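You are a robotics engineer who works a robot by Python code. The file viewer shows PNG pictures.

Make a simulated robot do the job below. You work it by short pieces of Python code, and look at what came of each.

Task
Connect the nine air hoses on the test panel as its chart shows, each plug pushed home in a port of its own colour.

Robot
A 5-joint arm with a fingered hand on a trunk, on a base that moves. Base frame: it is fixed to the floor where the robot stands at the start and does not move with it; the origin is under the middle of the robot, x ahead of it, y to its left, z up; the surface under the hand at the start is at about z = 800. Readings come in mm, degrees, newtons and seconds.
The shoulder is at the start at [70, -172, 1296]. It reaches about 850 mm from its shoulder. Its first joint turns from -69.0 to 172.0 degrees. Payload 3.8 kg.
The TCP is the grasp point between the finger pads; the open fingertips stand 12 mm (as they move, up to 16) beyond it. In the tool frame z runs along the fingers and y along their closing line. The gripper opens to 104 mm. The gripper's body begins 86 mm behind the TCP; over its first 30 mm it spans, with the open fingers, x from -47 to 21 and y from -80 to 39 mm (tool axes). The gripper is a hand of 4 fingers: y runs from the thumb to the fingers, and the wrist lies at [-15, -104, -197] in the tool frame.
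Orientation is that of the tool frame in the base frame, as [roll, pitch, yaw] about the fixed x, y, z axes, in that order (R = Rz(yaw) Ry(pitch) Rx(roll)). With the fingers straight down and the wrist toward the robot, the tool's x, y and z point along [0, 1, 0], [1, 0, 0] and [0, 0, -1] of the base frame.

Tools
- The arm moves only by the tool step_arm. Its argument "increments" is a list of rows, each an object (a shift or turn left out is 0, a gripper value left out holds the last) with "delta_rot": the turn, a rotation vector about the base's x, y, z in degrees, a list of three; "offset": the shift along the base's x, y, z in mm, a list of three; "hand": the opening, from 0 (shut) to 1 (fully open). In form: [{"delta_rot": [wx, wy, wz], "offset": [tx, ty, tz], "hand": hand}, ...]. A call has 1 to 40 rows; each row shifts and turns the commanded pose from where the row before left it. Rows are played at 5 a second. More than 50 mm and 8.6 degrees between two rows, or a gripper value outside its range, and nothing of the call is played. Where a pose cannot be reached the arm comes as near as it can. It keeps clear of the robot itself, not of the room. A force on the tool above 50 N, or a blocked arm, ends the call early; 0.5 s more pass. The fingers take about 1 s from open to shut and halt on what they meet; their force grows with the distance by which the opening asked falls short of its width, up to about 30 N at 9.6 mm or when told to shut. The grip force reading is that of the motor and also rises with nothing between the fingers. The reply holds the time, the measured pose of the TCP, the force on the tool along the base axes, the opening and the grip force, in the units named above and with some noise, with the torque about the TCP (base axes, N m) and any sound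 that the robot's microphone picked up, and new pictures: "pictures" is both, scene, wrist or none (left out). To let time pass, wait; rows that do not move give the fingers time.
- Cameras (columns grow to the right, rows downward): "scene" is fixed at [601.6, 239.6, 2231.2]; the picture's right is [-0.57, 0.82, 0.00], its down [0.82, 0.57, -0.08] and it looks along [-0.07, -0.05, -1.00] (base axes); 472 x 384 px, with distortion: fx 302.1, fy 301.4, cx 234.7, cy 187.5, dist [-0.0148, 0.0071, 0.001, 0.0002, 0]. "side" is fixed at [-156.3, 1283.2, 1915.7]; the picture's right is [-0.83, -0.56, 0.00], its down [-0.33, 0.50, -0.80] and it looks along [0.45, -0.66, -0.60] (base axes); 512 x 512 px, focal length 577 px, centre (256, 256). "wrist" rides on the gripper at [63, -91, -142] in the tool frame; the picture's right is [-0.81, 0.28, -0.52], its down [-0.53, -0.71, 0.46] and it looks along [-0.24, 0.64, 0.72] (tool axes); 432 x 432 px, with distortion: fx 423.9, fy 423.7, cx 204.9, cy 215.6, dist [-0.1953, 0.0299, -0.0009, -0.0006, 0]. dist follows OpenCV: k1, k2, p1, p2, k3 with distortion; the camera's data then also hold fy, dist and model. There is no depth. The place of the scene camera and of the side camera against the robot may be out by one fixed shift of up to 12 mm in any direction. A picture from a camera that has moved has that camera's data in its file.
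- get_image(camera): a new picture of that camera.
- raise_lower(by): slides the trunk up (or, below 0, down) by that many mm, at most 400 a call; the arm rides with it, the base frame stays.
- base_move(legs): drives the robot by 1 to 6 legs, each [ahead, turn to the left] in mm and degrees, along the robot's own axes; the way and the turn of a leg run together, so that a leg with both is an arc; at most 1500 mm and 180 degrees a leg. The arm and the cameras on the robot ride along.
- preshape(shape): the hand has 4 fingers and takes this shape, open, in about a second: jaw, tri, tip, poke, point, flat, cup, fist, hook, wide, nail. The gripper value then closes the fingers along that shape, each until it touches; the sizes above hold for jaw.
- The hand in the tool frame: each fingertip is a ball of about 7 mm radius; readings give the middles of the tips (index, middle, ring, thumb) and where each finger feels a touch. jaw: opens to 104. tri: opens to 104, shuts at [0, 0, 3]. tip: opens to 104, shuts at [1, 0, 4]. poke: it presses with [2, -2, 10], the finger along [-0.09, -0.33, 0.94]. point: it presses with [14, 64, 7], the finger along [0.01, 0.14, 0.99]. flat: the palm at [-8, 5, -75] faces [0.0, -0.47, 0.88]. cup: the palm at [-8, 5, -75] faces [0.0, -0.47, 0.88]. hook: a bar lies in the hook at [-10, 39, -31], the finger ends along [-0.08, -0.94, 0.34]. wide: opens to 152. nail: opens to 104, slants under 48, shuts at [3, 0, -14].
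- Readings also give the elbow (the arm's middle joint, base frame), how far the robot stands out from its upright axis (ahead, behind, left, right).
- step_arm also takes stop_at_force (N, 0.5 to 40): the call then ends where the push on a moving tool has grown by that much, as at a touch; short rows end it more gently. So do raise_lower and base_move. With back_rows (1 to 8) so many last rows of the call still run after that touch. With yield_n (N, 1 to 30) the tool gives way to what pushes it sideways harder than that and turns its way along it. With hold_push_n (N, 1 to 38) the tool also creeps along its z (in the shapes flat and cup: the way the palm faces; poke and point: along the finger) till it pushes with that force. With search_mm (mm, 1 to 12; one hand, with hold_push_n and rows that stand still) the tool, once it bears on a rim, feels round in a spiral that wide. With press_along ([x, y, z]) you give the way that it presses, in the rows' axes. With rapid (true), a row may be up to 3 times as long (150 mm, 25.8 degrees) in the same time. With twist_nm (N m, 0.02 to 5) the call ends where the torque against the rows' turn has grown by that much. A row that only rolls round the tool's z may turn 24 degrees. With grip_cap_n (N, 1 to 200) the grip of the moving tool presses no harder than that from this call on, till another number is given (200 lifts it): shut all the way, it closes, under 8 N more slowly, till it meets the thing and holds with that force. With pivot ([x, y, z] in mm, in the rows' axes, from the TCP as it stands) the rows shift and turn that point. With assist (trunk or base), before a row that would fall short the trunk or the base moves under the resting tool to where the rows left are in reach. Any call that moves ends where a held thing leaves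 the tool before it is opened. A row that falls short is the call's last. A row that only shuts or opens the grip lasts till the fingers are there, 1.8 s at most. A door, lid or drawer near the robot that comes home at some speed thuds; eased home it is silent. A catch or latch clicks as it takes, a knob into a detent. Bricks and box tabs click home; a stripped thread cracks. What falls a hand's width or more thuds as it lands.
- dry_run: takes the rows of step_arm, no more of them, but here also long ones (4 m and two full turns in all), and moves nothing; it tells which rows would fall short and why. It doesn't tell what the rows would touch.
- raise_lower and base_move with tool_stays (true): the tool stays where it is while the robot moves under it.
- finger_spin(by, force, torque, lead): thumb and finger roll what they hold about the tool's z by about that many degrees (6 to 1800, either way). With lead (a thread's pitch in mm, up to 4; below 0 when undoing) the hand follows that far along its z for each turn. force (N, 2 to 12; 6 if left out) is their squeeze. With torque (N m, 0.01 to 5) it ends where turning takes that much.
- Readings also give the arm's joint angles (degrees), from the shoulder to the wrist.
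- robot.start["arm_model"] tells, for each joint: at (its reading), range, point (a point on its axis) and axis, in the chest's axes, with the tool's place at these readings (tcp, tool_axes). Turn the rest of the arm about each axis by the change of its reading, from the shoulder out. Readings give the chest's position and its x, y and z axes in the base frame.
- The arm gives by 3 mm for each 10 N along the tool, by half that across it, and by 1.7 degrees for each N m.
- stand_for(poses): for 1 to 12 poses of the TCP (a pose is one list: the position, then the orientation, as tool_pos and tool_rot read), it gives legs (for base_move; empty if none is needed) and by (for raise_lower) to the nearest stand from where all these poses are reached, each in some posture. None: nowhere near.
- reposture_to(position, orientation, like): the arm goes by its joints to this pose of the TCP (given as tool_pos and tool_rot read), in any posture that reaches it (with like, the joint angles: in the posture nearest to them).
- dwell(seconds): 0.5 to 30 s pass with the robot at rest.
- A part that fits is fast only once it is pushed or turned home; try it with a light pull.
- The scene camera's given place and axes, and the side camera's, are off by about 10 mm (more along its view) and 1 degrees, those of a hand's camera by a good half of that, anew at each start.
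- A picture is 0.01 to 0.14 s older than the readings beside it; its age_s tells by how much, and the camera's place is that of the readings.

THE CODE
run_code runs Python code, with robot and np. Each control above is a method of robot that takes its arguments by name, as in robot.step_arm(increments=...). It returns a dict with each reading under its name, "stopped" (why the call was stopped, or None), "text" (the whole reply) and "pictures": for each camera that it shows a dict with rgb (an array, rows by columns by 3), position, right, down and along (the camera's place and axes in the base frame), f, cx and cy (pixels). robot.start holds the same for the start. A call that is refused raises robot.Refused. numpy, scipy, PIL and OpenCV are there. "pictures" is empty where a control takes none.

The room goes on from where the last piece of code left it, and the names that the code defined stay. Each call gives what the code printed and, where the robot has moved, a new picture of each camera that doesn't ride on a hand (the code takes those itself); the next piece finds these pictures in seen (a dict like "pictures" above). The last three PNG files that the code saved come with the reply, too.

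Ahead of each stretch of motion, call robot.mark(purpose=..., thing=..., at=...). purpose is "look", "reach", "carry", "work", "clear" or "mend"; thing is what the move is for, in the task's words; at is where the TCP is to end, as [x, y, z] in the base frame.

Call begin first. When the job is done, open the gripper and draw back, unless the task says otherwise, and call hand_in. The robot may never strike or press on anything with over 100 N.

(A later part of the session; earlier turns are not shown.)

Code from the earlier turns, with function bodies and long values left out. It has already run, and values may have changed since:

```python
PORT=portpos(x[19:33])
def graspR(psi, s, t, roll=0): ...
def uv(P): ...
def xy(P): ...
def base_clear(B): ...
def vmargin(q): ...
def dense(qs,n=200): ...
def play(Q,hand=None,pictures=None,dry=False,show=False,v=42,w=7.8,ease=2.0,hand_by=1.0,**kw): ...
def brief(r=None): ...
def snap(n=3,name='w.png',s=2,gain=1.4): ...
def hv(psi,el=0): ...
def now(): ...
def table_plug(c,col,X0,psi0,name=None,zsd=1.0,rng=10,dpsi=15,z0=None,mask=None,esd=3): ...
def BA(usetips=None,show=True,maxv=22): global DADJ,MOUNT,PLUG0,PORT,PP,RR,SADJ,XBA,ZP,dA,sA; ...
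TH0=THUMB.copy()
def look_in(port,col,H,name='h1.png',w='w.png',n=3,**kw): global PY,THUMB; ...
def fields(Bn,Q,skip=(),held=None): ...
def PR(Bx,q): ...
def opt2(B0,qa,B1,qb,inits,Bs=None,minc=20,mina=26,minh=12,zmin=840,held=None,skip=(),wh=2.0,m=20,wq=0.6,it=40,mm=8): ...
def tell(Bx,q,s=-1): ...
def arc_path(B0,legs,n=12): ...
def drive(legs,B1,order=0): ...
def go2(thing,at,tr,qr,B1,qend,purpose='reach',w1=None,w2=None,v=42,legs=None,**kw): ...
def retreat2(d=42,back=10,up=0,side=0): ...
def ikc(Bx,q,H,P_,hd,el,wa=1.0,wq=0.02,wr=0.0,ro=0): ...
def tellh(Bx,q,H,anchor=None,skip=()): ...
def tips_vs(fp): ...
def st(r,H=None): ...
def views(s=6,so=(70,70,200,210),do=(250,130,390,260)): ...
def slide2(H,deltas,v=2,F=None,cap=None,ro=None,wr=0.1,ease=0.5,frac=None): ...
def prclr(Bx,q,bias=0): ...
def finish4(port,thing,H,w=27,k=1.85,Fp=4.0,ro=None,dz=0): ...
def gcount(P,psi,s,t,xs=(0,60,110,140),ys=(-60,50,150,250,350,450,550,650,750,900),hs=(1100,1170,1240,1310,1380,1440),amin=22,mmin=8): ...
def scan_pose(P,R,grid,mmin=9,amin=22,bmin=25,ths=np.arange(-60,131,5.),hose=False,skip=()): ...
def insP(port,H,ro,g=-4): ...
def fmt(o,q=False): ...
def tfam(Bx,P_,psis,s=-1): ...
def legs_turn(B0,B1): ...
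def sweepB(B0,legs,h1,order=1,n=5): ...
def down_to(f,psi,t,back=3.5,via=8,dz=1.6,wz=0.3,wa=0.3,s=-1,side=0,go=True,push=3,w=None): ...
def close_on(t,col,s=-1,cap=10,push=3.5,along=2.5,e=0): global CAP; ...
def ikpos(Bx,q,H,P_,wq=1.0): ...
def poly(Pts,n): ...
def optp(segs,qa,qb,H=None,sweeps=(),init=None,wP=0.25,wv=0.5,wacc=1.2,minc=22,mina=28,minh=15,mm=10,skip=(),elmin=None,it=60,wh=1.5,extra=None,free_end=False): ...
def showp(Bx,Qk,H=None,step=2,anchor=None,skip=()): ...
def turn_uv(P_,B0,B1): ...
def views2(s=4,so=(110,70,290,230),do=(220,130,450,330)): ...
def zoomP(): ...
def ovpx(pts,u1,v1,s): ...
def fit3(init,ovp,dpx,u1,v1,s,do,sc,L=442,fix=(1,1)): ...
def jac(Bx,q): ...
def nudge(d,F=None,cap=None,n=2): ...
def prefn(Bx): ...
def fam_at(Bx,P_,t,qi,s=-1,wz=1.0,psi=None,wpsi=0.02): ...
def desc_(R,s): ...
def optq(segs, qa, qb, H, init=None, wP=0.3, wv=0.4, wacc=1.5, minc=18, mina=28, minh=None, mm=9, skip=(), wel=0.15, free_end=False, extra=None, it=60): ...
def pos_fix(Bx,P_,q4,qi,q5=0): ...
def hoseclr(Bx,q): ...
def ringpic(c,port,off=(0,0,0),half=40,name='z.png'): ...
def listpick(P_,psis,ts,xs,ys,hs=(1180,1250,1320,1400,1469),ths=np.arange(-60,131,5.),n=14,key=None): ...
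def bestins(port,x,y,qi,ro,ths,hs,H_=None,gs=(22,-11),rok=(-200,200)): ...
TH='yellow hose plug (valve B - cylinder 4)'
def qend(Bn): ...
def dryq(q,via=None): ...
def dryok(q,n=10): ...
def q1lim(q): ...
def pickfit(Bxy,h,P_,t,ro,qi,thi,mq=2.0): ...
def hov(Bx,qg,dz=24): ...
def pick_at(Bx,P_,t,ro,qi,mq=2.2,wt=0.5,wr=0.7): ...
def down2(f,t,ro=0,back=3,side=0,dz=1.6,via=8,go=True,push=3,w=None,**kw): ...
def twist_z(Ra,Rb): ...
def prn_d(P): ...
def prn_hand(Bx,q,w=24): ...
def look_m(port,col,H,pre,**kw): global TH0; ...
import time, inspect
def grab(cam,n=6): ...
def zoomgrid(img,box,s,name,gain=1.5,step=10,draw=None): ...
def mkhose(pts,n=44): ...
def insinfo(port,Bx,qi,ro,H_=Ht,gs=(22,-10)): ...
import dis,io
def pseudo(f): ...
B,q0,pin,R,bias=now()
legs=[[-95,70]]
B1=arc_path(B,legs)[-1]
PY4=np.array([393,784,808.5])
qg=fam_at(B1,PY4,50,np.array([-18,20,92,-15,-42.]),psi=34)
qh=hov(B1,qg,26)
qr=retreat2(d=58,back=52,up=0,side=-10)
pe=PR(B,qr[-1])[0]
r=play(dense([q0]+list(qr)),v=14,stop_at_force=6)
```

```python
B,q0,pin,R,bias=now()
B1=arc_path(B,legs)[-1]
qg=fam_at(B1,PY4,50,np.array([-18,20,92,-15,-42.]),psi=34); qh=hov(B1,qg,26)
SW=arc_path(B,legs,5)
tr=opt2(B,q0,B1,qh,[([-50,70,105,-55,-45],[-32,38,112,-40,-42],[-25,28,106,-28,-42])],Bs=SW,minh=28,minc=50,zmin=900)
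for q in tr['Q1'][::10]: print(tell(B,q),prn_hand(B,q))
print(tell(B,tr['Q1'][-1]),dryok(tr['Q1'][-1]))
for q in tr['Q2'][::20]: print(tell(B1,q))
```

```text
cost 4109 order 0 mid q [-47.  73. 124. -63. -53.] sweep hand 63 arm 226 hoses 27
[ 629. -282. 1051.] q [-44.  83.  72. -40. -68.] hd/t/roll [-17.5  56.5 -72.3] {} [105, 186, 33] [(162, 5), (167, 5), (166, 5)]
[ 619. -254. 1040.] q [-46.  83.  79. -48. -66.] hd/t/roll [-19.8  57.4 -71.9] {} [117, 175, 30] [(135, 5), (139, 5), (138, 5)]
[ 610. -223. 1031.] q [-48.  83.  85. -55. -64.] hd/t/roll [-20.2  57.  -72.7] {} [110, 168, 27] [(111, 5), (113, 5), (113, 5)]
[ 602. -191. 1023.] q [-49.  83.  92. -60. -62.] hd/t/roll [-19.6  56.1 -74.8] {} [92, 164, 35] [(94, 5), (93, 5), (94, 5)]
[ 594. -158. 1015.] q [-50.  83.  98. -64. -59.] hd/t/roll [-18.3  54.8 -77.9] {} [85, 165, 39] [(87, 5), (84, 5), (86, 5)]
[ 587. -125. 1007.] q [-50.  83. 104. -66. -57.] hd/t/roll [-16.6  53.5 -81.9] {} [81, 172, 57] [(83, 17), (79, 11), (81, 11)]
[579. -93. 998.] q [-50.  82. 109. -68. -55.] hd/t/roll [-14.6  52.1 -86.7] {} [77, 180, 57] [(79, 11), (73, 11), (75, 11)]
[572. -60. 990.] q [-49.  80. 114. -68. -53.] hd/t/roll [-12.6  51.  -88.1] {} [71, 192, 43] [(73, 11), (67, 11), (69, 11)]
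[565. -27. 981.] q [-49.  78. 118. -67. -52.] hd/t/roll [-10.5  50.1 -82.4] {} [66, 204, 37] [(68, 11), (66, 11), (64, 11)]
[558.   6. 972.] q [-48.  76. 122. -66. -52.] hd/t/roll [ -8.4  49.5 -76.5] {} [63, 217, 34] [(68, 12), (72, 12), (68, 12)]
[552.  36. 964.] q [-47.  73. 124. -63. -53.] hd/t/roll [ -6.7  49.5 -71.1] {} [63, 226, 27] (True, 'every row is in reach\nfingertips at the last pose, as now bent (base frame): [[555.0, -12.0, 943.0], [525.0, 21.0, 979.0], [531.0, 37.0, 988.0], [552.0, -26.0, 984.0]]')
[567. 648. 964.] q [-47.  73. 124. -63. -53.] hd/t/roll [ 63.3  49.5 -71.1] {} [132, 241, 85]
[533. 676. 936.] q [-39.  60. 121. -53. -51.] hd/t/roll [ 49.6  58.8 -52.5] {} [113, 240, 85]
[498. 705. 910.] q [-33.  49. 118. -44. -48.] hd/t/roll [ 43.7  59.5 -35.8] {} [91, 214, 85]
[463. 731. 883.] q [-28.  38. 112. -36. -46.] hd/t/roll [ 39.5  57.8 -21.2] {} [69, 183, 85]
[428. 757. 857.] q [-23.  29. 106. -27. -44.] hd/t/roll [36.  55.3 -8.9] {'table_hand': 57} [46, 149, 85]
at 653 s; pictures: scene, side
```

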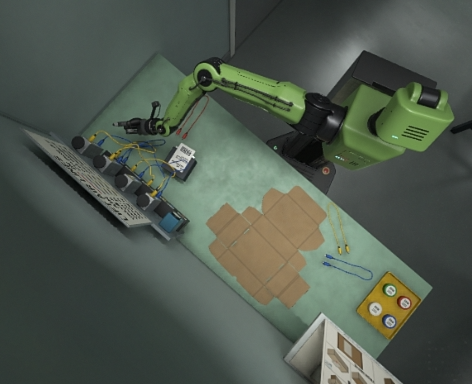

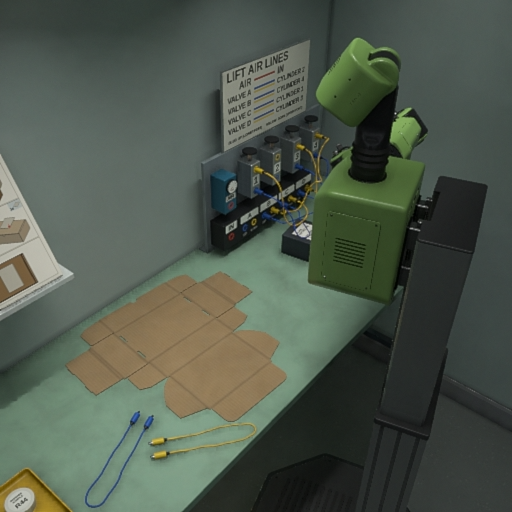

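```python
qm=np.array([-52,76,126,-69,-44.])
Q1=dense([q0,np.array([-52,86,93,-66,-56.]),np.array([-55,85,114,-77,-47.]),qm])
for q in Q1[::20]: print(tell(B,q))
print(tell(B,qm))
Q2=dense([qm,(qm+qh)/2+np.array([2,-2,3,2,0]),qh])
for q in Q2[::25]: print(tell(B1,q))
F=fields(SW,np.tile(qm,(len(SW),1))); print([np.round(f) for f in F[:3]])
tr=dict(move=True,order=0,Q1=Q1,Q2=Q2)
```

```text
[ 629. -282. 1051.] q [-44.  83.  72. -40. -68.] hd/t/roll [-17.5  56.5 -72.3] {} [105, 186, 33]
[ 620. -268. 1053.] q [-47.  84.  76. -48. -65.] hd/t/roll [-16.8  53.1 -70.6] {} [115, 181, 41]
[ 611. -249. 1053.] q [-49.  85.  82. -55. -62.] hd/t/roll [-15.8  50.1 -69.8] {} [123, 175, 38]
[ 602. -226. 1048.] q [-51.  86.  87. -61. -59.] hd/t/roll [-14.5  47.6 -70.1] {} [122, 170, 36]
[ 591. -199. 1041.] q [-52.  86.  93. -66. -56.] hd/t/roll [-12.9  45.4 -71.7] {} [106, 165, 45]
[ 577. -167. 1031.] q [-53.  86.  99. -70. -53.] hd/t/roll [-11.2  43.3 -74.4] {} [94, 166, 54]
[ 562. -131. 1021.] q [-54.  86. 106. -75. -50.] hd/t/roll [ -9.1  41.2 -78.1] {} [89, 174, 63]
[ 550.  -96. 1012.] q [-55.  85. 113. -77. -47.] hd/t/roll [ -6.6  39.5 -82.7] {} [86, 188, 73]
[541. -62. 999.] q [-55.  84. 118. -76. -46.] hd/t/roll [  6.6  27.6 -88.9] {} [77, 203, 61]
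[528. -25. 980.] q [-54.  80. 122. -74. -45.] hd/t/roll [-10.5  45.3 -82.3] {} [70, 218, 54]
[521.  17. 962.] q [-52.  76. 126. -69. -44.] hd/t/roll [-10.2  46.  -72.3] {} [60, 231, 42]
[574. 612. 962.] q [-52.  76. 126. -69. -44.] hd/t/roll [ 59.8  46.  -72.3] {} [131, 235, 85]
[557. 626. 942.] q [-47.  69. 124. -62. -44.] hd/t/roll [ 52.1  51.5 -62.2] {} [116, 248, 85]
[538. 644. 923.] q [-43.  62. 122. -56. -44.] hd/t/roll [ 47.5  54.  -52.2] {} [100, 236, 85]
[518. 665. 906.] q [-39.  55. 119. -49. -44.] hd/t/roll [ 44.2  55.3 -42.4] {} [85, 220, 85]
[497. 688. 891.] q [-34.  48. 116. -43. -43.] hd/t/roll [ 41.7  56.  -32.8] {} [73, 203, 85]
[473. 713. 878.] q [-30.  41. 113. -37. -43.] hd/t/roll [ 39.5  56.1 -23.5] {} [62, 184, 85]
[449. 737. 864.] q [-26.  34. 109. -31. -43.] hd/t/roll [ 37.4  55.7 -14.7] {} [51, 162, 85]
[423. 761. 849.] q [-23.  27. 104. -25. -43.] hd/t/roll [35.3 54.6 -6.5] {'table_hand': 51} [39, 139, 85]
[array([ 60.,  80., 126., 117., 131., 131., 131., 131., 131.]), array([231., 241., 241., 244., 245., 245., 241., 241., 235.]), array([42., 49., 85., 85., 85., 85., 85., 85., 85.])]
at 653 s; pictures: none, as the robot has not moved
```

```python
TH='yellow hose plug (valve A - cylinder 2)'
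def qend(Bx):
    return hov(Bx,fam_at(Bx,PY4,50,qg,psi=34),26)
go2(TH,xy(PY4),tr,None,B1,qend,w1=27,w2=27,legs=legs)
c=snap()
B,q0,pin,R,bias=now(); print(tell(B,q0))
```

```text
path clr hand 60 arm 164 plugs/hoses 36 margin 11 [[629, -282, 1051], [607, -238, 1051], [577, -167, 1031], [546, -79, 1007], [521, 17, 962]]
landed [  79.   351.9   80.8 1354.2] wanted [  79.2  351.3   80.8 1354.7]
  path clr hand 23 arm 116 plugs/hoses 63 margin 15 [[575, 613, 961], [538, 646, 922], [495, 690, 890], [448, 739, 863], [393, 784, 834]]
t 662.9 tcp uv [390.2 782.6 836.1] B [  77.7  352.5   80.8 1354.5] q [-19.3  20.4  99.4 -18.8 -43.1] F uv [-0.1  0.2 -0.6] w 29.9 gf 0.0 bias [ 1.2 -1.  -0.6] [-0.2 -0.1  0. ] stopped None
[391. 785. 834.] q [-19.  20.  99. -19. -43.] hd/t/roll [33.5 53.1  0.8] {'table_hand': 40} [26, 116, 85]
at 663 s; pictures: scene, side, w.png
```

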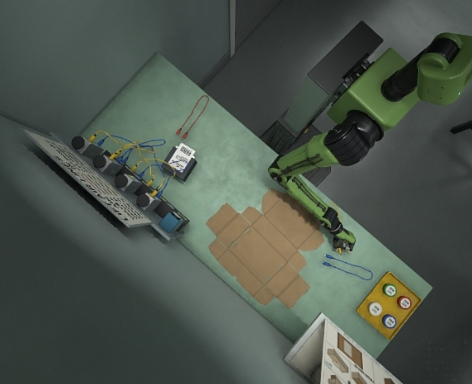

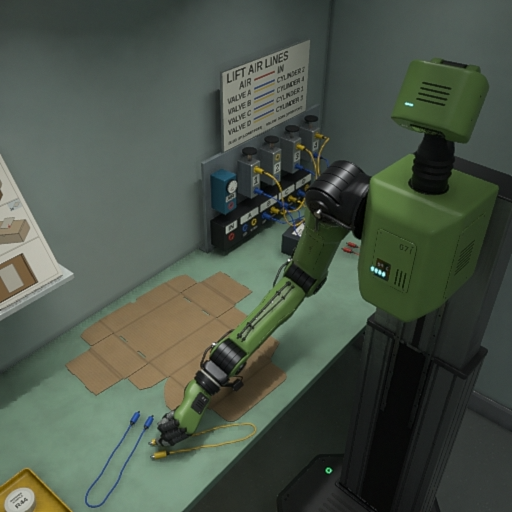

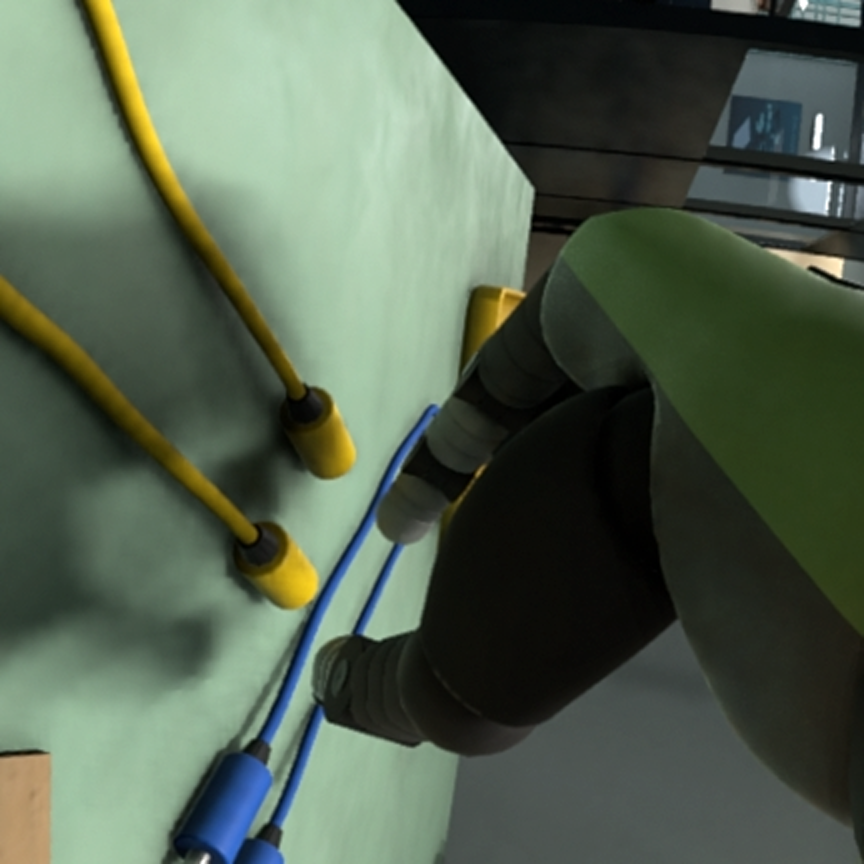

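```python
pseudo(down2); pseudo(close_on)
f=table_plug(c,'y',xy(np.array([393,784,ZP])),38,'h1.png',mask=TH0+[-6,22],esd=3,rng=10,dpsi=15)
print({k:v for k,v in f.items() if k!='im'}); print(uv(f['X']))
```

```text
-- down2
now ()0 unpack_seque =>B, q0 =>pin, R0 =>bias np r_ f 'X' subscr None 2 slice ZP dz + build_tuple subscr hv f 'x' subscr 3 subscr ()1 back * - hv f 'x' subscr 3 subscr 90 + ()1 side * + bias - =>Xg
pick_at B uv Xg ()1 t, ro q0 build_tuple build_map kw dict_merge ()1 =>qg desc_ PR B qg ()2 1 subscr -1 ()2 =>d
pick_at B uv Xg 0 0 via build_list + pin Xg - build_list (0.12, 0.12, 0) list_extend * + ()1 d 1 subscr d 2 subscr qg build_tuple build_map kw dict_merge ()1 =>qv print 'via' tell B qv ()2 ()2 print 'end' tell B qg ()2 ()2
go jif_true return_const
play dense q0 qv qg build_list 80 ()2 18 w jif_not_none None jump_forward w 104 / 0.5 ('v', 'hand', 'hand_by ()4 =>r print r 'stopped' subscr r 'ft_force' subscr r get 'touch' ()1 'z %.1f' now ()0 2 subscr now ()0 4 subscr + 2 subscr % ()4
range 3 ()1 get_iter for_iter =>i
note robot step_arm build_map build_list i 0 bool(==) jif_false 5 jump_forward 2 * push build_list (0, 0, -1) list_extend 200 ('increments', 'hold_p ()4 False ()2 =>r st r ()1
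r 'ft_force' subscr 2 subscr 1.3 bool(>) jif_true r 'stopped' subscr jif_true jump_backwar jump_forward
end_for
r 'stopped' subscr jif_false print r 'stopped' subscr ()1
tips_vs f ()1 return_const
-- close_on
nomH s, t ()2 =>H, H 'X' subscr H 'a' subscr along 1 - * + H 'X' store_subscr withTE H, t e ()3 =>H
note robot step_arm 'hand' 0.0 build_map build_map build_map build_list push build_list (0, 0, -1) list_extend cap ('increments', 'hold_p ()4 False ()2 =>r st r, H ()2 14 store_global
look_in None col, H 4 4 6 (0,) 3.6 ('sx', 'st', 'se', 'dt ()8 return_value
on bench [393.9  788.66 808.08] [49.27  0.78] sd [0.85 1.72 0.73 0.25 0.38] 119 128 0.31
{'x': array([469.55, 746.1 , 808.08,  49.27,   0.78]), 'geo': array([-0.04]), 'sd': array([0.85, 1.72, 0.73, 0.25, 0.38]), 'n': 119, 'N': 128, 'rms': 0.308461021142519, 'X': array([469.55, 746.1 , 808.08]), 'a': array([0.65, 0.76, 0.01])}
[393.9  788.66 808.08]
at 663 s; pictures: h1.png
```

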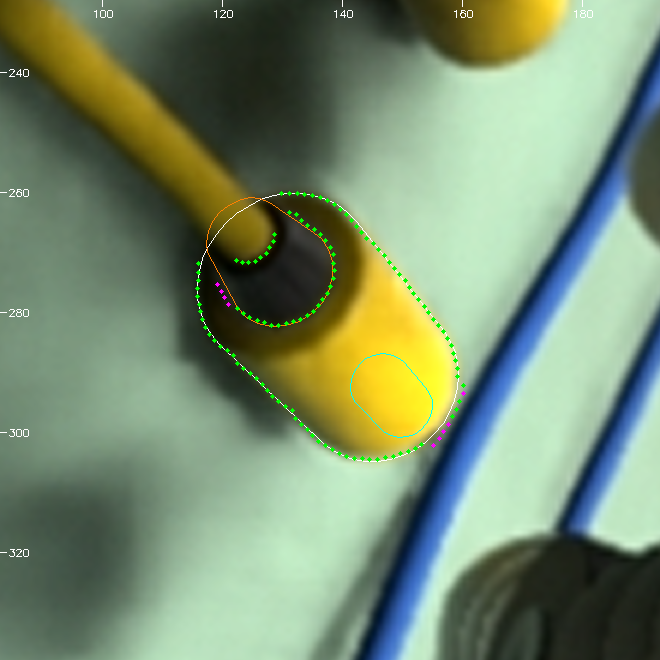

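```python
for t_,ro_ in ((50,0),(54,0),(54,-5),(56,-4),(54,5)):
    print(t_,ro_); down2(f,t_,ro_,back=4,go=False)
f2=table_plug(c,'y',xy(np.array([365,809,ZP])),48,'z.png',mask=TH0+[-6,22],esd=3,rng=10,dpsi=15)
```

```text
50 0
via [391. 786. 817.] q [-17.  19.  97. -21. -42.] hd/t/roll [30.9 50.  -0. ] {'table_hand': 24} [9, 108, 85]
end [391. 786. 809.] q [-17.  18.  95. -20. -43.] hd/t/roll [30.9 50.  -0. ] {'table_hand': 16} [1, 100, 85]
54 0
via [391. 786. 817.] q [-18.  19.  95. -16. -46.] hd/t/roll [34. 54. -0.] {'table_hand': 22} [9, 98, 85]
end [391. 786. 809.] q [-18.  18.  93. -14. -47.] hd/t/roll [34. 54.  0.] {'table_hand': 14} [1, 90, 85]
54 -5
via [391. 786. 817.] q [-17.  18.  97. -21. -50.] hd/t/roll [34.6 54.  -5. ] {'table_hand': 20} [7, 106, 85]
end [391. 786. 809.] q [-17.  18.  95. -20. -51.] hd/t/roll [34.6 54.  -5. ] {'table_hand': 12} [-1, 98, 85]
56 -4
via [391. 786. 817.] q [-18.  18.  96. -17. -51.] hd/t/roll [35.9 56.  -4. ] {'table_hand': 19} [7, 99, 85]
end [391. 786. 809.] q [-18.  18.  94. -16. -52.] hd/t/roll [35.8 56.  -4. ] {'table_hand': 11} [-1, 91, 85]
54 5
via [391. 786. 817.] q [-19.  20.  93.  -9. -42.] hd/t/roll [33.9 54.   5. ] {'table_hand': 24} [7, 88, 85]
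end [391. 786. 809.] q [-18.  19.  91.  -8. -43.] hd/t/roll [33.7 54.   5. ] {'table_hand': 16} [-1, 80, 85]
on bench [365.05 811.38 807.01] [49.06  0.03] sd [0.6  2.05 0.76 0.38 0.33] 117 119 0.3
at 663 s; pictures: z.png
```

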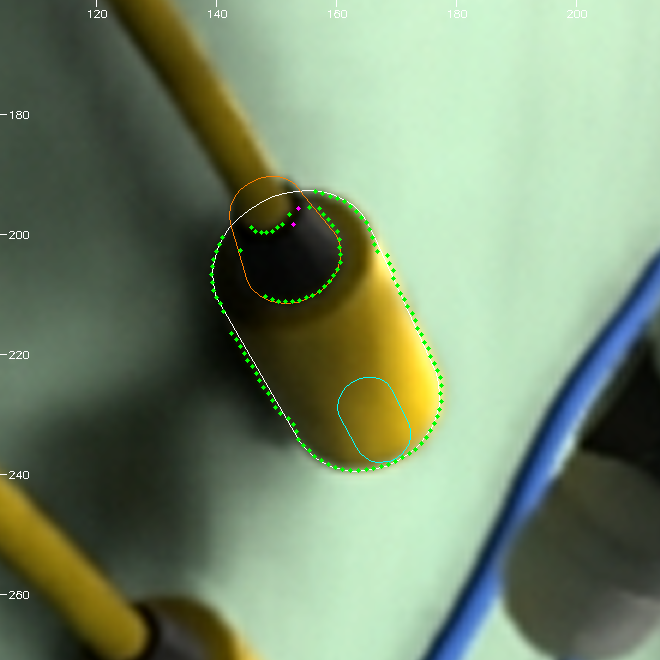

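```python
f['X'][:2]+=hv(49)[:2]*0.8
robot.mark(purpose='reach',thing=TH,at=[float(round(x)) for x in f['X']])
down2(f,53,0,back=4,w=23.5)
c=snap()
f3=table_plug(c,'y',f['X'],49,'h1.png',mask=TH0+[-6,22],esd=3,rng=5,dpsi=5); tips_vs(f3)
```

```text
via [391. 786. 817.] q [-18.  19.  96. -17. -45.] hd/t/roll [33.2 53.  -0. ] {'table_hand': 22} [9, 100, 85]
end [391. 787. 809.] q [-17.  18.  94. -16. -46.] hd/t/roll [33.2 53.  -0. ] {'table_hand': 14} [1, 92, 85]
None [-0.1, 0.0, 0.8] None z 808.2
t 665.4 F [-0.1, -0.6, 2.4] w 24.9 gf 0.0 tips [0.0, 18.0, 4.3] [0.0, -19.3, 1.9] touch [[3.0, 20.4, 12.1], None, None, [3.0, -22.3, 11.7]] z 807.0 None
index/thumb along [  1.2 -11. ] across [ 16.7 -18.7] z [807.1 808.2]
on bench [392.06 786.03 808.39] [48.89 -0.34] sd [0.96 1.96 0.56 0.45 0.47] 94 103 0.41
index/thumb along [ 5.1 -6.8] across [ 16.7 -18.7] z [807.1 808.2]
at 665 s; pictures: scene, side, w.png, h1.png
```

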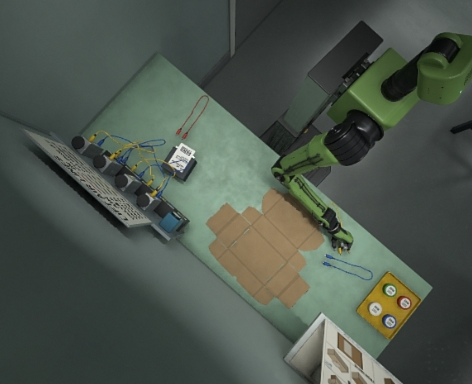

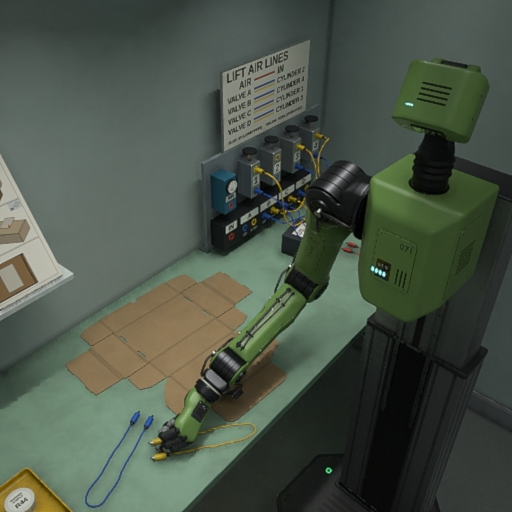

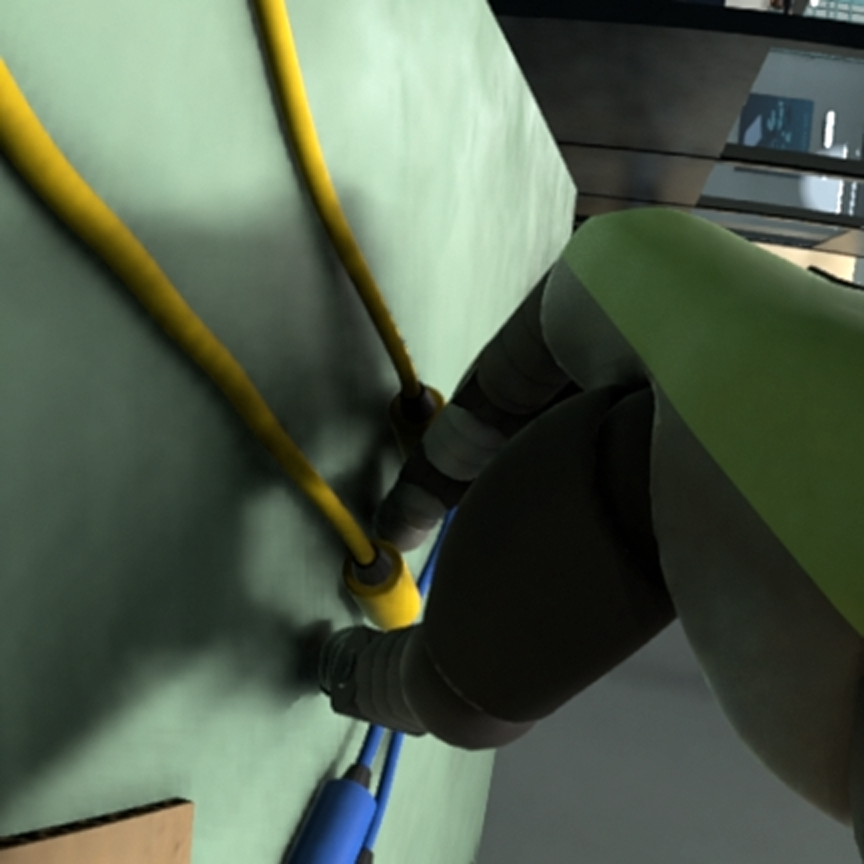

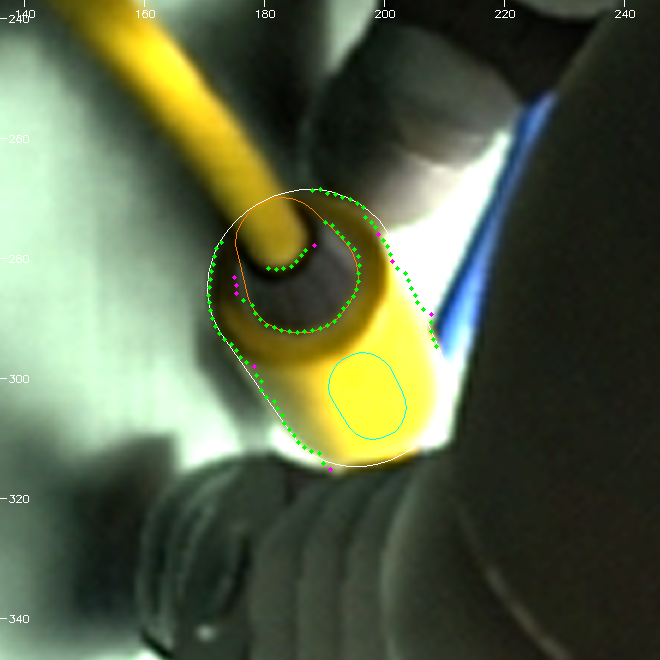

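```python
H=close_on(53,'y',along=3,e=-4,push=4)
print(H)
```

```text
t 666.7 F [0.0, 1.9, 4.2] w 9.8 gf 10.1 tips [1.0, 11.7, 3.4] [-0.2, -12.0, 3.3] touch [[1.0, 8.8, 7.6], None, None, [0.3, -6.3, 2.1]] z 806.9 [ 1.1 -0.6]
in hand [-1.31  0.52  6.58 54.15  5.71] sd [0.47 0.55 0.99 0.65 1.14] 61 65 0.46
rings {}
plug centre from the tips middle: along 3.7, outward 0.5; tips apart 23.7 w 9.8 gf 10.1 [[1.0, 8.8, 7.6], None, None, [0.3, -6.3, 2.1]]
   e from the tips 1.5
{'s': -1, 'X': array([-1.31,  0.52,  6.58]), 'a': array([-0.58,  0.1 ,  0.81]), 't': np.float64(54.150328133147624), 'e': np.float64(5.711634880966154)}
at 667 s; pictures: scene, side, w.png, h1.png
```

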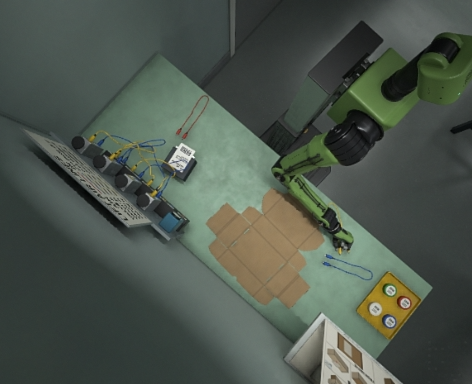

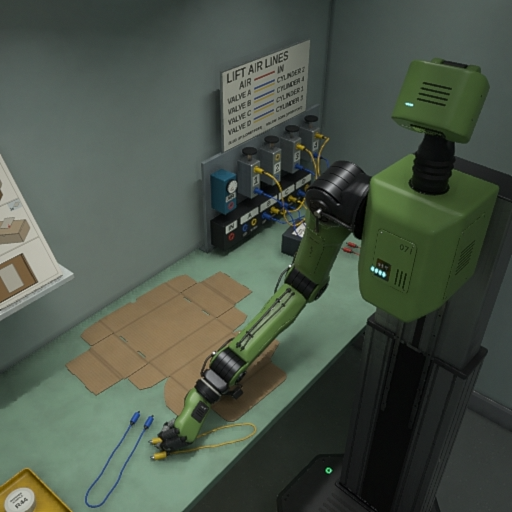

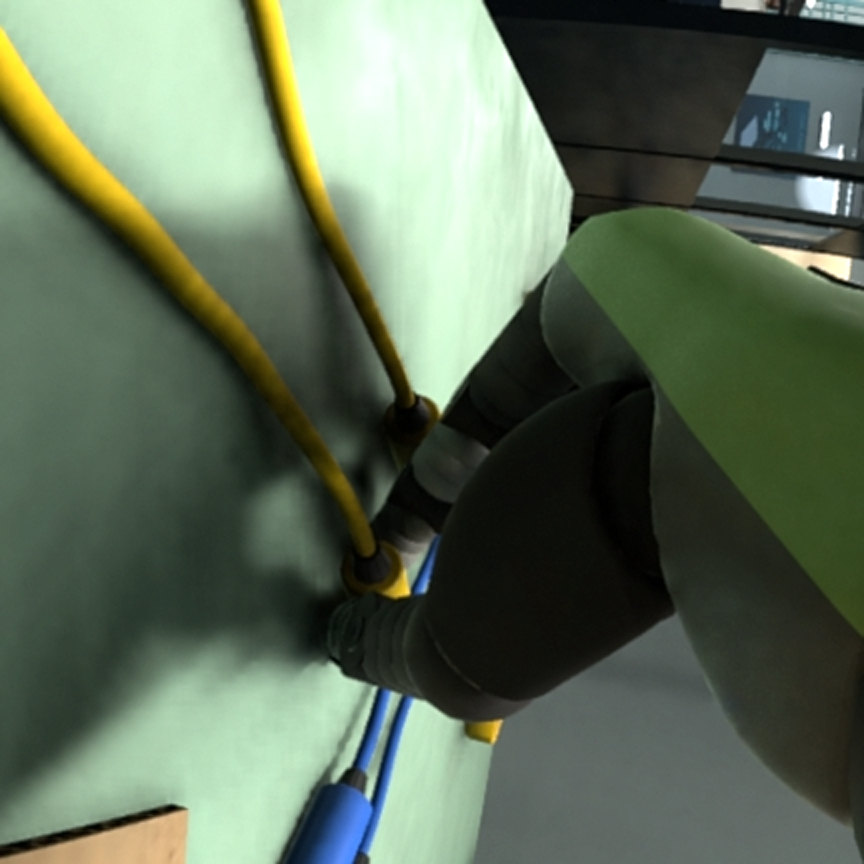

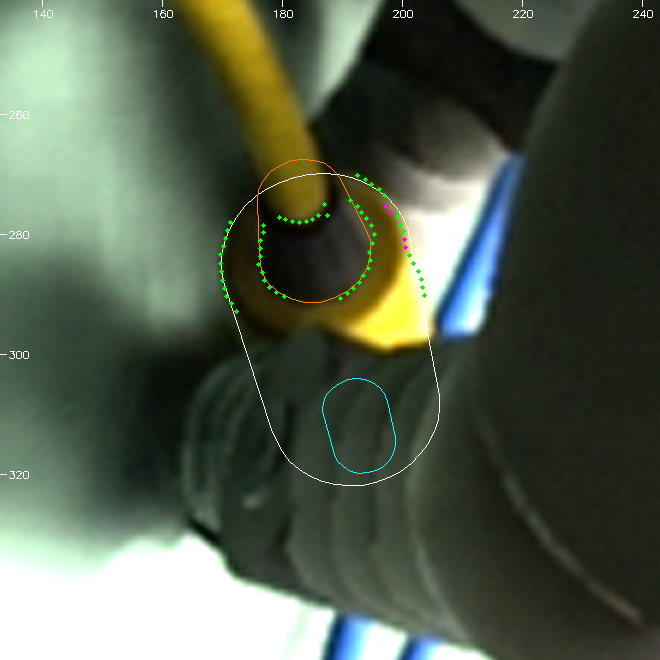

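```python
import io,contextlib
def lp(P_,psis,ts=(50,),xs=(142,),ys=(414,),hs=(1250,1320,1400,1469),ths=np.arange(-60,61,5.)):
    out=[]
    for psi in psis:
        for t in ts:
            grid=[(x,y,h) for x in xs for y in ys for h in hs]
            for o in scan_pose(xy(np.array([P_[0],P_[1],808.])),graspR(psi,-1,t),grid,ths=ths):
                out.append((psi,t,o))
    return out
pseudo(listpick)
```

```text
-- listpick
build_list =>out
psis get_iter for_iter =>psi
ts get_iter for_iter =>t
scan_pose xy build_list P_ list_extend 808 list_append ()1 graspR psi -1 t ()3 xs get_iter x y h swap build_list swap get_iter for_iter =>x, ys get_iter get_iter for_iter =>y, hs get_iter get_iter for_iter =>h, x y, h build_list list_append jump_backwar end_for jump_backwar end_for jump_backwar end_for swap =>h =>y =>x ths ('ths',) ()4 get_iter for_iter =>s_, out append psi, t build_tuple s_ + ()1 jump_backwar end_for jump_backwar
end_for jump_backwar
end_for
out sort key copy jif_true <code object <lambda>  make_functio ('key',) ()1 print len out ()1 ()1
out None n slice get_iter for_iter =>o print ' psi' o 0 subscr 't' o 1 subscr o 2 subscr round 0 ()1 o 3 subscr round 0 ()1 'm %.0f base %.0f arm  o 4 7 slice % ()7 jump_backwar end_for
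out return_value
swap
swap =>h =>y =>x reraise
at 667 s; pictures: none, as the robot has not moved
```

```python
t0=time.time()
def lp(P_,psi,ts=(47,55),xs=(142,),ys=(414,),hs=(1250,1355,1469),ths=np.arange(-60,61,5.)):
    with contextlib.redirect_stdout(io.StringIO()):
        return listpick(P_,(psi,),ts,xs,ys,hs=hs,ths=ths,n=0)
for P_ in ((380,200),(450,150),(450,280),(520,200),(540,300),(600,330),(620,200)):
    row=[]
    for psi in (60,80,95,110,125,140,155,170,-175):
        o=lp(P_,psi)
        o=[e for e in o if e[3][1]>=q1lim(e[3])+2]
        row.append('%d:%s'%(psi,('th%d h%d m%d'%(o[0][2][2],o[0][2][3],o[0][4]) if o else '-')))
    print(P_,' | '.join(row))
print(time.time()-t0)
```

```text
(380, 200) 60:- | 80:- | 95:- | 110:- | 125:- | 140:- | 155:- | 170:th25 h1469 m10 | -175:th34 h1469 m9
(450, 150) 60:- | 80:- | 95:- | 110:- | 125:- | 140:- | 155:- | 170:th26 h1469 m19 | -175:th33 h1469 m18
(450, 280) 60:- | 80:- | 95:- | 110:- | 125:- | 140:- | 155:- | 170:th30 h1469 m12 | -175:th41 h1469 m14
(520, 200) 60:- | 80:- | 95:- | 110:- | 125:- | 140:- | 155:- | 170:- | -175:-
(540, 300) 60:- | 80:- | 95:- | 110:- | 125:- | 140:- | 155:- | 170:- | -175:-
(600, 330) 60:- | 80:- | 95:- | 110:- | 125:- | 140:- | 155:- | 170:- | -175:-
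(620, 200) 60:- | 80:- | 95:- | 110:- | 125:- | 140:- | 155:- | 170:- | -175:-
0.7126197814941406
at 667 s; pictures: none, as the robot has not moved
```

```python
t0=time.time()
THS=np.arange(-90,131,5.)
for P_ in ((380,200),(450,150),(450,280),(520,200),(540,300),(600,330),(620,200)):
    print(P_)
    row=[]
    for psi in (-20,10,40,60,80,95,110,125,140,155,170,-175):
        o=lp(P_,psi,xs=(-50,0,50,96,142,180),ys=(0,130,265,414,520,650),ths=THS)
        o=[e for e in o if e[3][1]>=q1lim(e[3])+2]
        o.sort(key=lambda e: np.hypot(e[2][0]-142,e[2][1]-414)+4*abs(e[2][2]-13)-6*min(e[4],25))
        row.append('%d:%s'%(psi,('%s m%d'%(o[0][2].round().astype(int).tolist(),o[0][4]) if o else '-')))
    print('   ',' | '.join(row))
print(time.time()-t0)
```

```text
(380, 200)
    -20:[142, 414, 19, 1469] m26 | 10:[142, 414, 51, 1469] m20 | 40:[-50, 265, 35, 1250] m10 | 60:[-50, 130, 53, 1250] m9 | 80:- | 95:- | 110:- | 125:- | 140:- | 155:[180, 520, 10, 1469] m15 | 170:[142, 414, 26, 1469] m10 | -175:[142, 414, 35, 1469] m9
(450, 150)
    -20:[142, 414, 20, 1469] m32 | 10:[142, 414, 4, 1250] m9 | 40:[0, 265, 33, 1250] m10 | 60:[0, 0, 60, 1250] m11 | 80:- | 95:- | 110:- | 125:- | 140:- | 155:- | 170:[142, 414, 27, 1469] m19 | -175:[142, 414, 33, 1469] m18
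(450, 280)
    -20:[142, 414, 21, 1469] m32 | 10:[142, 414, 47, 1469] m25 | 40:[0, 414, 33, 1250] m11 | 60:[-50, 265, 53, 1250] m11 | 80:[-50, 130, 72, 1250] m9 | 95:[0, 0, 86, 1250] m9 | 110:- | 125:- | 140:- | 155:[180, 414, 18, 1469] m10 | 170:[142, 414, 30, 1469] m12 | -175:[142, 414, 42, 1469] m14
(520, 200)
    -20:[142, 414, 14, 1355] m26 | 10:[142, 414, 12, 1250] m14 | 40:[0, 414, 41, 1250] m10 | 60:[-50, 130, 61, 1250] m13 | 80:[0, 0, 74, 1250] m9 | 95:- | 110:- | 125:- | 140:- | 155:- | 170:[142, 520, 28, 1355] m9 | -175:[180, 414, 37, 1469] m19
(540, 300)
    -20:[142, 414, 19, 1355] m31 | 10:[142, 414, 22, 1250] m16 | 40:[96, 414, 33, 1250] m11 | 60:[50, 265, 53, 1250] m11 | 80:[50, 130, 71, 1250] m9 | 95:- | 110:- | 125:- | 140:- | 155:- | 170:- | -175:[142, 650, 35, 1355] m16
(600, 330)
    -20:[142, 414, 20, 1250] m24 | 10:[142, 414, 27, 1250] m21 | 40:[142, 414, 35, 1250] m12 | 60:[96, 265, 55, 1250] m13 | 80:- | 95:- | 110:- | 125:- | 140:- | 155:- | 170:- | -175:[180, 650, 31, 1355] m12
(620, 200)
    -20:[142, 414, 14, 1250] m32 | 10:[96, 414, 25, 1250] m21 | 40:[50, 265, 46, 1250] m16 | 60:[50, 130, 61, 1250] m12 | 80:- | 95:- | 110:- | 125:- | 140:- | 155:- | 170:- | -175:[180, 520, 32, 1355] m14
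3.7630720138549805
at 667 s; pictures: none, as the robot has not moved
```

```python
pseudo(optq)
B,q0,pin,R,bias=now()
legs2=[[95,-66]]
B2=arc_path(B,legs2)[-1]; print(B2)
for P_ in ((540,170,1100),(540,170,1180),(560,120,1180),(580,150,1200),(600,100,1200)):
    for hd,el in ((-10,0),(-10,-25),(10,-10)):
        q=ikc(B2,np.array([-50,80,120,-75,-45.]),H,np.array(P_,float),hd,el,wa=0.4)
        print(P_,hd,el,tellh(B2,q,H),'m %.0f'%vmargin(q[None])[0])
```

```text
-- optq
build_list =>Bn build_list =>Pn build_list =>idx 0 =>k
enumerate segs ()1 get_iter for_iter unpack_seque =>si unpack_seque =>Bx =>P_
enumerate P_ ()1 get_iter for_iter unpack_seque =>j =>p
j 0 bool(>) jif_false k 1 += =>k
Bn append Bx ()1 Pn append p ()1 idx append k ()1 jump_backwar
end_for jump_backwar
end_for
np array Bn float ()2 =>Bn np array Pn float ()2 =>Pn np array idx ()1 =>idx k 1 + =>K
init jif_not_none np linspace qa qb K ()3 jump_forward dense list init ()1 400 ()2 np linspace 0 399 K ()3 astype int ()1 subscr =>Q
free_end jif_false K 1 - jump_forward K 2 - =>nf
free_end qa qb build_tuple <code object full at 0 make_functio set_function =>full
Bn H idx skip build_tuple <code object geo at 0x make_functio set_function =>geo
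geo Q ()1 unpack_seque =>F0 =>X0_ =>_ np linalg norm Pn Pn 0 subscr - 1 ('axis',) ()2 =>d0 np linalg norm Pn Pn -1 subscr - 1 ('axis',) ()2 =>d1
d0 d1 build_tuple <code object <lambda>  make_functio set_function =>lim
lim minc F0 0 subscr 0.3 ()3 lim mina F0 1 subscr 0.2 ()3 swap =>Lc =>La minh jif_not_none None jump_forward lim minh F0 2 subscr 0.2 ()3 =>Lh
La Lc Lh Pn extra geo idx mm wP wel build_tuple <code object loc at 0x make_functio set_function =>loc
np diff np eye K ()1 0 ('axis',) ()2 wv * =>D1 np diff np eye K ()1 2 0 ('axis',) ()3 wacc * =>D2 np kron np vstack D1 D2 build_list ()1 np eye 5 ()1 ()2 =>D
slice 5 5 nf 5 * + ()2 =>sl
D full loc build_tuple <code object res at 0x make_functio set_function =>res
D K full idx loc sl build_tuple <code object jac_ at 0 make_functio set_function =>jac_
0 None import_name import_from =>so
so least_squares res Q 1 1 nf + slice ravel ()0 jac_ it ('max_nfev',) ()4 =>s full s x ()1 =>Qm print 'cost %.0f' 2 s cost * % ()1
build_list =>out 0 =>j
segs get_iter for_iter unpack_seque =>Bx =>P_ out append Qm idx j j len P_ ()1 + slice subscr ()1 j len P_ ()1 += =>j jump_backwar end_for
out return_value
[ 138.35  418.24   14.79 1353.9 ]
(540, 170, 1100) -10 0 [ 586.  152. 1063.] hd -48 el 1 roll -35 q [  -6.   43.  137. -108.  -37.] [114, 248, 85] {} m 7
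(540, 170, 1100) -10 -25 [ 586.  152. 1063.] hd -50 el 0 roll -33 q [  -6.   43.  137. -108.  -34.] [113, 248, 85] {} m 7
(540, 170, 1100) 10 -10 [ 587.  152. 1063.] hd -45 el 1 roll -38 q [  -6.   43.  137. -108.  -42.] [116, 248, 85] {} m 7
(540, 170, 1180) -10 0 [ 626.  136. 1133.] hd -53 el 8 roll -24 q [   1.   51.  137. -108.  -30.] [95, 251, 85] {} m 7
(540, 170, 1180) -10 -25 [ 626.  137. 1132.] hd -55 el 8 roll -22 q [   1.   51.  137. -108.  -27.] [94, 251, 85] {} m 7
(540, 170, 1180) 10 -10 [ 626.  136. 1132.] hd -51 el 9 roll -26 q [   1.   50.  137. -108.  -32.] [95, 250, 85] {} m 7
(560, 120, 1180) -10 0 [ 616.   91. 1151.] hd -47 el 17 roll -37 q [  -7.   61.  137. -108.  -35.] [114, 262, 85] {} m 7
(560, 120, 1180) -10 -25 [ 616.   91. 1151.] hd -48 el 17 roll -35 q [  -6.   61.  137. -108.  -33.] [113, 263, 85] {} m 7
(560, 120, 1180) 10 -10 [ 616.   90. 1151.] hd -42 el 17 roll -42 q [  -7.   61.  137. -108.  -41.] [114, 262, 85] {} m 7
(580, 150, 1200) -10 0 [ 642.  125. 1173.] hd -51 el 14 roll -24 q [   4.   54.  137. -108.  -34.] [108, 260, 85] {} m 7
(580, 150, 1200) -10 -25 [ 642.  126. 1173.] hd -54 el 13 roll -21 q [   5.   55.  137. -108.  -29.] [109, 261, 85] {} m 7
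(580, 150, 1200) 10 -10 [ 642.  125. 1173.] hd -48 el 15 roll -28 q [   4.   54.  137. -108.  -38.] [108, 259, 85] {} m 7
(600, 100, 1200) -10 0 [ 630.   84. 1187.] hd -37 el 21 roll -44 q [  -5.   65.  137. -108.  -46.] [120, 267, 85] {} m 7
(600, 100, 1200) -10 -25 [ 630.   85. 1187.] hd 3 el 12 roll -64 q [ -52.  110.  137. -108.  -41.] [120, 259, 85] {} m 7
(600, 100, 1200) 10 -10 [ 630.   86. 1187.] hd 2 el 13 roll -64 q [ -53.  111.  137. -108.  -38.] [120, 259, 85] {} m 7
at 667 s; pictures: none, as the robot has not moved
```

```python
B,q0,pin,R,bias=now()
qm=np.array([-52,80,126,-78,-40.])
q1=hov(B,q0,14); q2=hov(B,q0,45)
Q1=dense([q0,q1,q2,np.array([-30,40,116,-40,-43.]),np.array([-41,59,123,-59,-41.]),qm])
for q in list(Q1[::20])+[qm]: print(tellh(B,q,H))
B2h=B2.copy(); B2h[3]=1469
print(tellh(B2h,qm,H))
for th in (12,16,20,24):
    for h in (1354,1400,1469):
        insinfo('Ay',np.array([138,418,th,h]),[-9,38,75,-39,-98],-70,H_=H,gs=(-10,))
```

```text
[394. 788. 806.] hd 45 el -1 roll 1 q [-18.  18.  93. -14. -45.] [-1, 89, 85] {'table_hand': 12}
[393. 789. 843.] hd 48 el 4 roll 2 q [-21.  21.  99. -13. -46.] [34, 110, 85] {}
[402. 781. 870.] hd 51 el 6 roll -1 q [-23.  26. 105. -16. -46.] [61, 136, 85] {}
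[427. 757. 879.] hd 52 el 3 roll -10 q [-26.  32. 111. -27. -44.] [68, 165, 85] {}
[456. 726. 886.] hd 51 el -0 roll -21 q [-29.  38. 115. -38. -43.] [72, 190, 85] {}
[482. 698. 896.] hd 51 el -2 roll -30 q [-33.  45. 118. -46. -42.] [79, 208, 85] {}
[506. 670. 907.] hd 51 el -3 roll -39 q [-37.  52. 121. -52. -42.] [88, 223, 85] {}
[532. 646. 921.] hd 52 el -4 roll -49 q [-41.  59. 123. -59. -41.] [100, 236, 85] {}
[559. 627. 941.] hd 52 el -5 roll -59 q [-45.  66. 124. -65. -41.] [117, 248, 85] {}
[582. 615. 966.] hd 53 el -4 roll -69 q [-48.  73. 125. -72. -40.] [134, 242, 85] {}
[603. 611. 993.] hd 54 el -4 roll -79 q [-52.  80. 126. -78. -40.] [154, 231, 85] {}
[ 555.   21. 1108.] hd -12 el -4 roll -79 q [-52.  80. 126. -78. -40.] [167, 293, 85] {}
   Ay [ 138  418   12 1354] [731.  28. 870.] hd -0 el 0 roll -71 q [  -2.   37.   76.  -38. -103.] [-10, 101, 12] {'manifold_hand': 18} m 60 {} {'face': 6.8}
   Ay [ 138  418   12 1400] [731.  28. 870.] hd -0 el -0 roll -68 q [   1.   34.   65.  -29. -105.] [-10, 101, 12] {'manifold_hand': 18} m 57 {} {'face': 6.8}
   Ay [ 138  418   12 1469] [731.  28. 870.] hd -0 el -0 roll -66 q [  12.   28.   38.  -11. -111.] [-10, 101, 13] {'manifold_hand': 18} m 36 {} {'face': 6.8}
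   Ay [ 138  418   16 1354] [731.  28. 870.] hd 0 el -0 roll -71 q [ -8.  42.  77. -38. -94.] [-10, 101, 12] {'manifold_hand': 18} m 58 {} {'face': 6.8}
   Ay [ 138  418   16 1400] [731.  28. 870.] hd -0 el -0 roll -68 q [ -4.  38.  66. -28. -97.] [-10, 101, 12] {'manifold_hand': 18} m 61 {} {'face': 6.8}
   Ay [ 138  418   16 1469] [731.  28. 870.] hd -0 el -0 roll -65 q [   7.   31.   40.  -11. -104.] [-10, 101, 13] {'manifold_hand': 18} m 38 {} {'face': 6.8}
   Ay [ 138  418   20 1354] [731.  28. 870.] hd 0 el -0 roll -70 q [-15.  47.  78. -36. -84.] [-10, 101, 12] {'manifold_hand': 18} m 51 {} {'face': 6.8}
   Ay [ 138  418   20 1400] [731.  28. 870.] hd -0 el -0 roll -67 q [-10.  42.  67. -27. -88.] [-10, 101, 13] {'manifold_hand': 18} m 56 {} {'face': 6.8}
   Ay [ 138  418   20 1469] [731.  28. 870.] hd -0 el -0 roll -64 q [  2.  34.  42. -10. -96.] [-10, 101, 13] {'manifold_hand': 18} m 40 {} {'face': 6.8}
   Ay [ 138  418   24 1354] [731.  28. 870.] hd -0 el -0 roll -68 q [-22.  52.  79. -34. -73.] [-10, 101, 12] {'manifold_hand': 18} m 44 {} {'face': 6.8}
   Ay [ 138  418   24 1400] [731.  28. 870.] hd -0 el -0 roll -65 q [-16.  46.  68. -25. -78.] [-10, 101, 13] {'manifold_hand': 18} m 50 {} {'face': 6.8}
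   Ay [ 138  418   24 1469] [731.  28. 870.] hd -0 el -0 roll -63 q [ -3.  37.  43.  -9. -89.] [-10, 101, 13] {'manifold_hand': 18} m 41 {} {'face': 6.8}
at 667 s; pictures: none, as the robot has not moved
```

```python
for qm in ([-25,45,128,-70,-40],[-15,35,128,-70,-45],[-10,35,128,-60,-45],[-20,45,130,-90,-45],[-5,30,128,-80,-60],[0,30,125,-60,-60],[-20,35,130,-60,-45],[5,25,125,-60,-80],[10,25,125,-70,-90]):
    qm=np.array(qm,float)
    print(tellh(B2h,qm,H),'|',tellh(B,qm,H)[:18],q1lim(qm))
```

```text
[ 594.  166. 1073.] hd -26 el -1 roll -34 q [-25.  45. 128. -70. -40.] [116, 283, 85] {} | [486. 704. 958.] h -1.7999999999999998
[ 631.  225. 1096.] hd -26 el 0 roll -23 q [-15.  35. 128. -70. -45.] [96, 283, 85] {} | [448. 762. 980.] h -7.8
[ 680.  262. 1150.] hd -21 el 9 roll -12 q [-10.  35. 128. -60. -45.] [116, 283, 85] {} | [ 433.  822. 1035. -8.95
[ 574.  129. 1100.] hd -35 el -2 roll -46 q [-20.  45. 130. -90. -45.] [136, 287, 85] {} | [512. 672. 984.] h -4.8
[ 659.  240. 1133.] hd -22 el 3 roll -30 q [ -5.  30. 128. -80. -60.] [101, 290, 85] {} | [ 445.  794. 1018. -10.1
[ 727.  286. 1201.] hd -16 el 18 roll -15 q [  0.  30. 125. -60. -60.] [87, 267, 85] {} | [ 431.  875. 1086. -10.1
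[ 621.  250. 1095.] hd -20 el 2 roll -18 q [-20.  35. 130. -60. -45.] [119, 295, 85] {} | [421. 764. 980.] h -4.8
[ 745.  314. 1241.] hd -5 el 25 roll -23 q [  5.  25. 125. -60. -80.] [70, 259, 85] {} | [ 413.  903. 1126. -10.1
[ 753.  302. 1259.] hd -1 el 23 roll -34 q [ 10.  25. 125. -70. -90.] [62, 247, 85] {} | [ 427.  905. 1144. -10.1
at 667 s; pictures: none, as the robot has not moved
```

```python
qm=np.array([-21,37,130,-66,-43.])
Q1=dense([q0,q1,q2,np.array([-23,30,117,-38,-44.]),qm])
for q in list(Q1[::25])+[qm]: print(tellh(B,q,H))
print(dryok(qm)[0])
robot.mark(purpose='carry',thing=TH,at=[float(round(x)) for x in PORT['Ay']])
r=play(Q1,v=30,grip_cap_n=13); brief(r)
H2=look_in(None,'y',H,sx=2,st=4,se=5,dts=(0,),rng=2.4)
c=snap()
```

```text
[394. 788. 806.] hd 45 el -1 roll 1 q [-18.  18.  93. -14. -45.] [-1, 89, 85] {'table_hand': 12}
[394. 788. 831.] hd 47 el 2 roll 1 q [-20.  20.  97. -13. -46.] [22, 103, 85] {}
[393. 791. 861.] hd 50 el 6 roll 2 q [-22.  23. 102. -13. -46.] [52, 123, 85] {}
[397. 790. 883.] hd 50 el 5 roll -1 q [-22.  25. 107. -19. -45.] [74, 149, 85] {}
[405. 781. 896.] hd 49 el 3 roll -5 q [-23.  28. 113. -29. -45.] [87, 176, 85] {}
[413. 771. 912.] hd 48 el 1 roll -10 q [-23.  30. 118. -39. -44.] [101, 202, 85] {}
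[420. 762. 930.] hd 47 el 0 roll -15 q [-23.  33. 122. -48. -44.] [117, 223, 85] {}
[429. 752. 949.] hd 45 el -0 roll -19 q [-22.  35. 126. -57. -43.] [135, 229, 85] {}
[439. 740. 968.] hd 43 el -1 roll -23 q [-21.  37. 130. -66. -43.] [153, 234, 85] {}
True
t 669.1 tcp uv [434.3 735.4 969.8] B [  78.3  351.9   80.8 1353.9] q [-20.9  36.8 130.  -66.7 -43.2] F uv [-0.1  0.3 -0.1] w 8.4 gf 6.3 bias [ 0.2 -0.2  0.5] [-0.1  0.1  0. ] stopped None
in hand [-1.38 -0.69  6.47 51.28  4.21] sd [0.38 0.51 0.86 0.56 0.94] 64 66 0.34
rings {}
plug centre from the tips middle: along 3.0, outward -0.1; tips apart 23.1 w 8.4 gf 6.3 [[0.2, 6.5, 5.5], None, None, [0.7, -7.9, 3.2]]
   e from the tips -2.6
at 670 s; pictures: scene, side, h1.png, w.png
```

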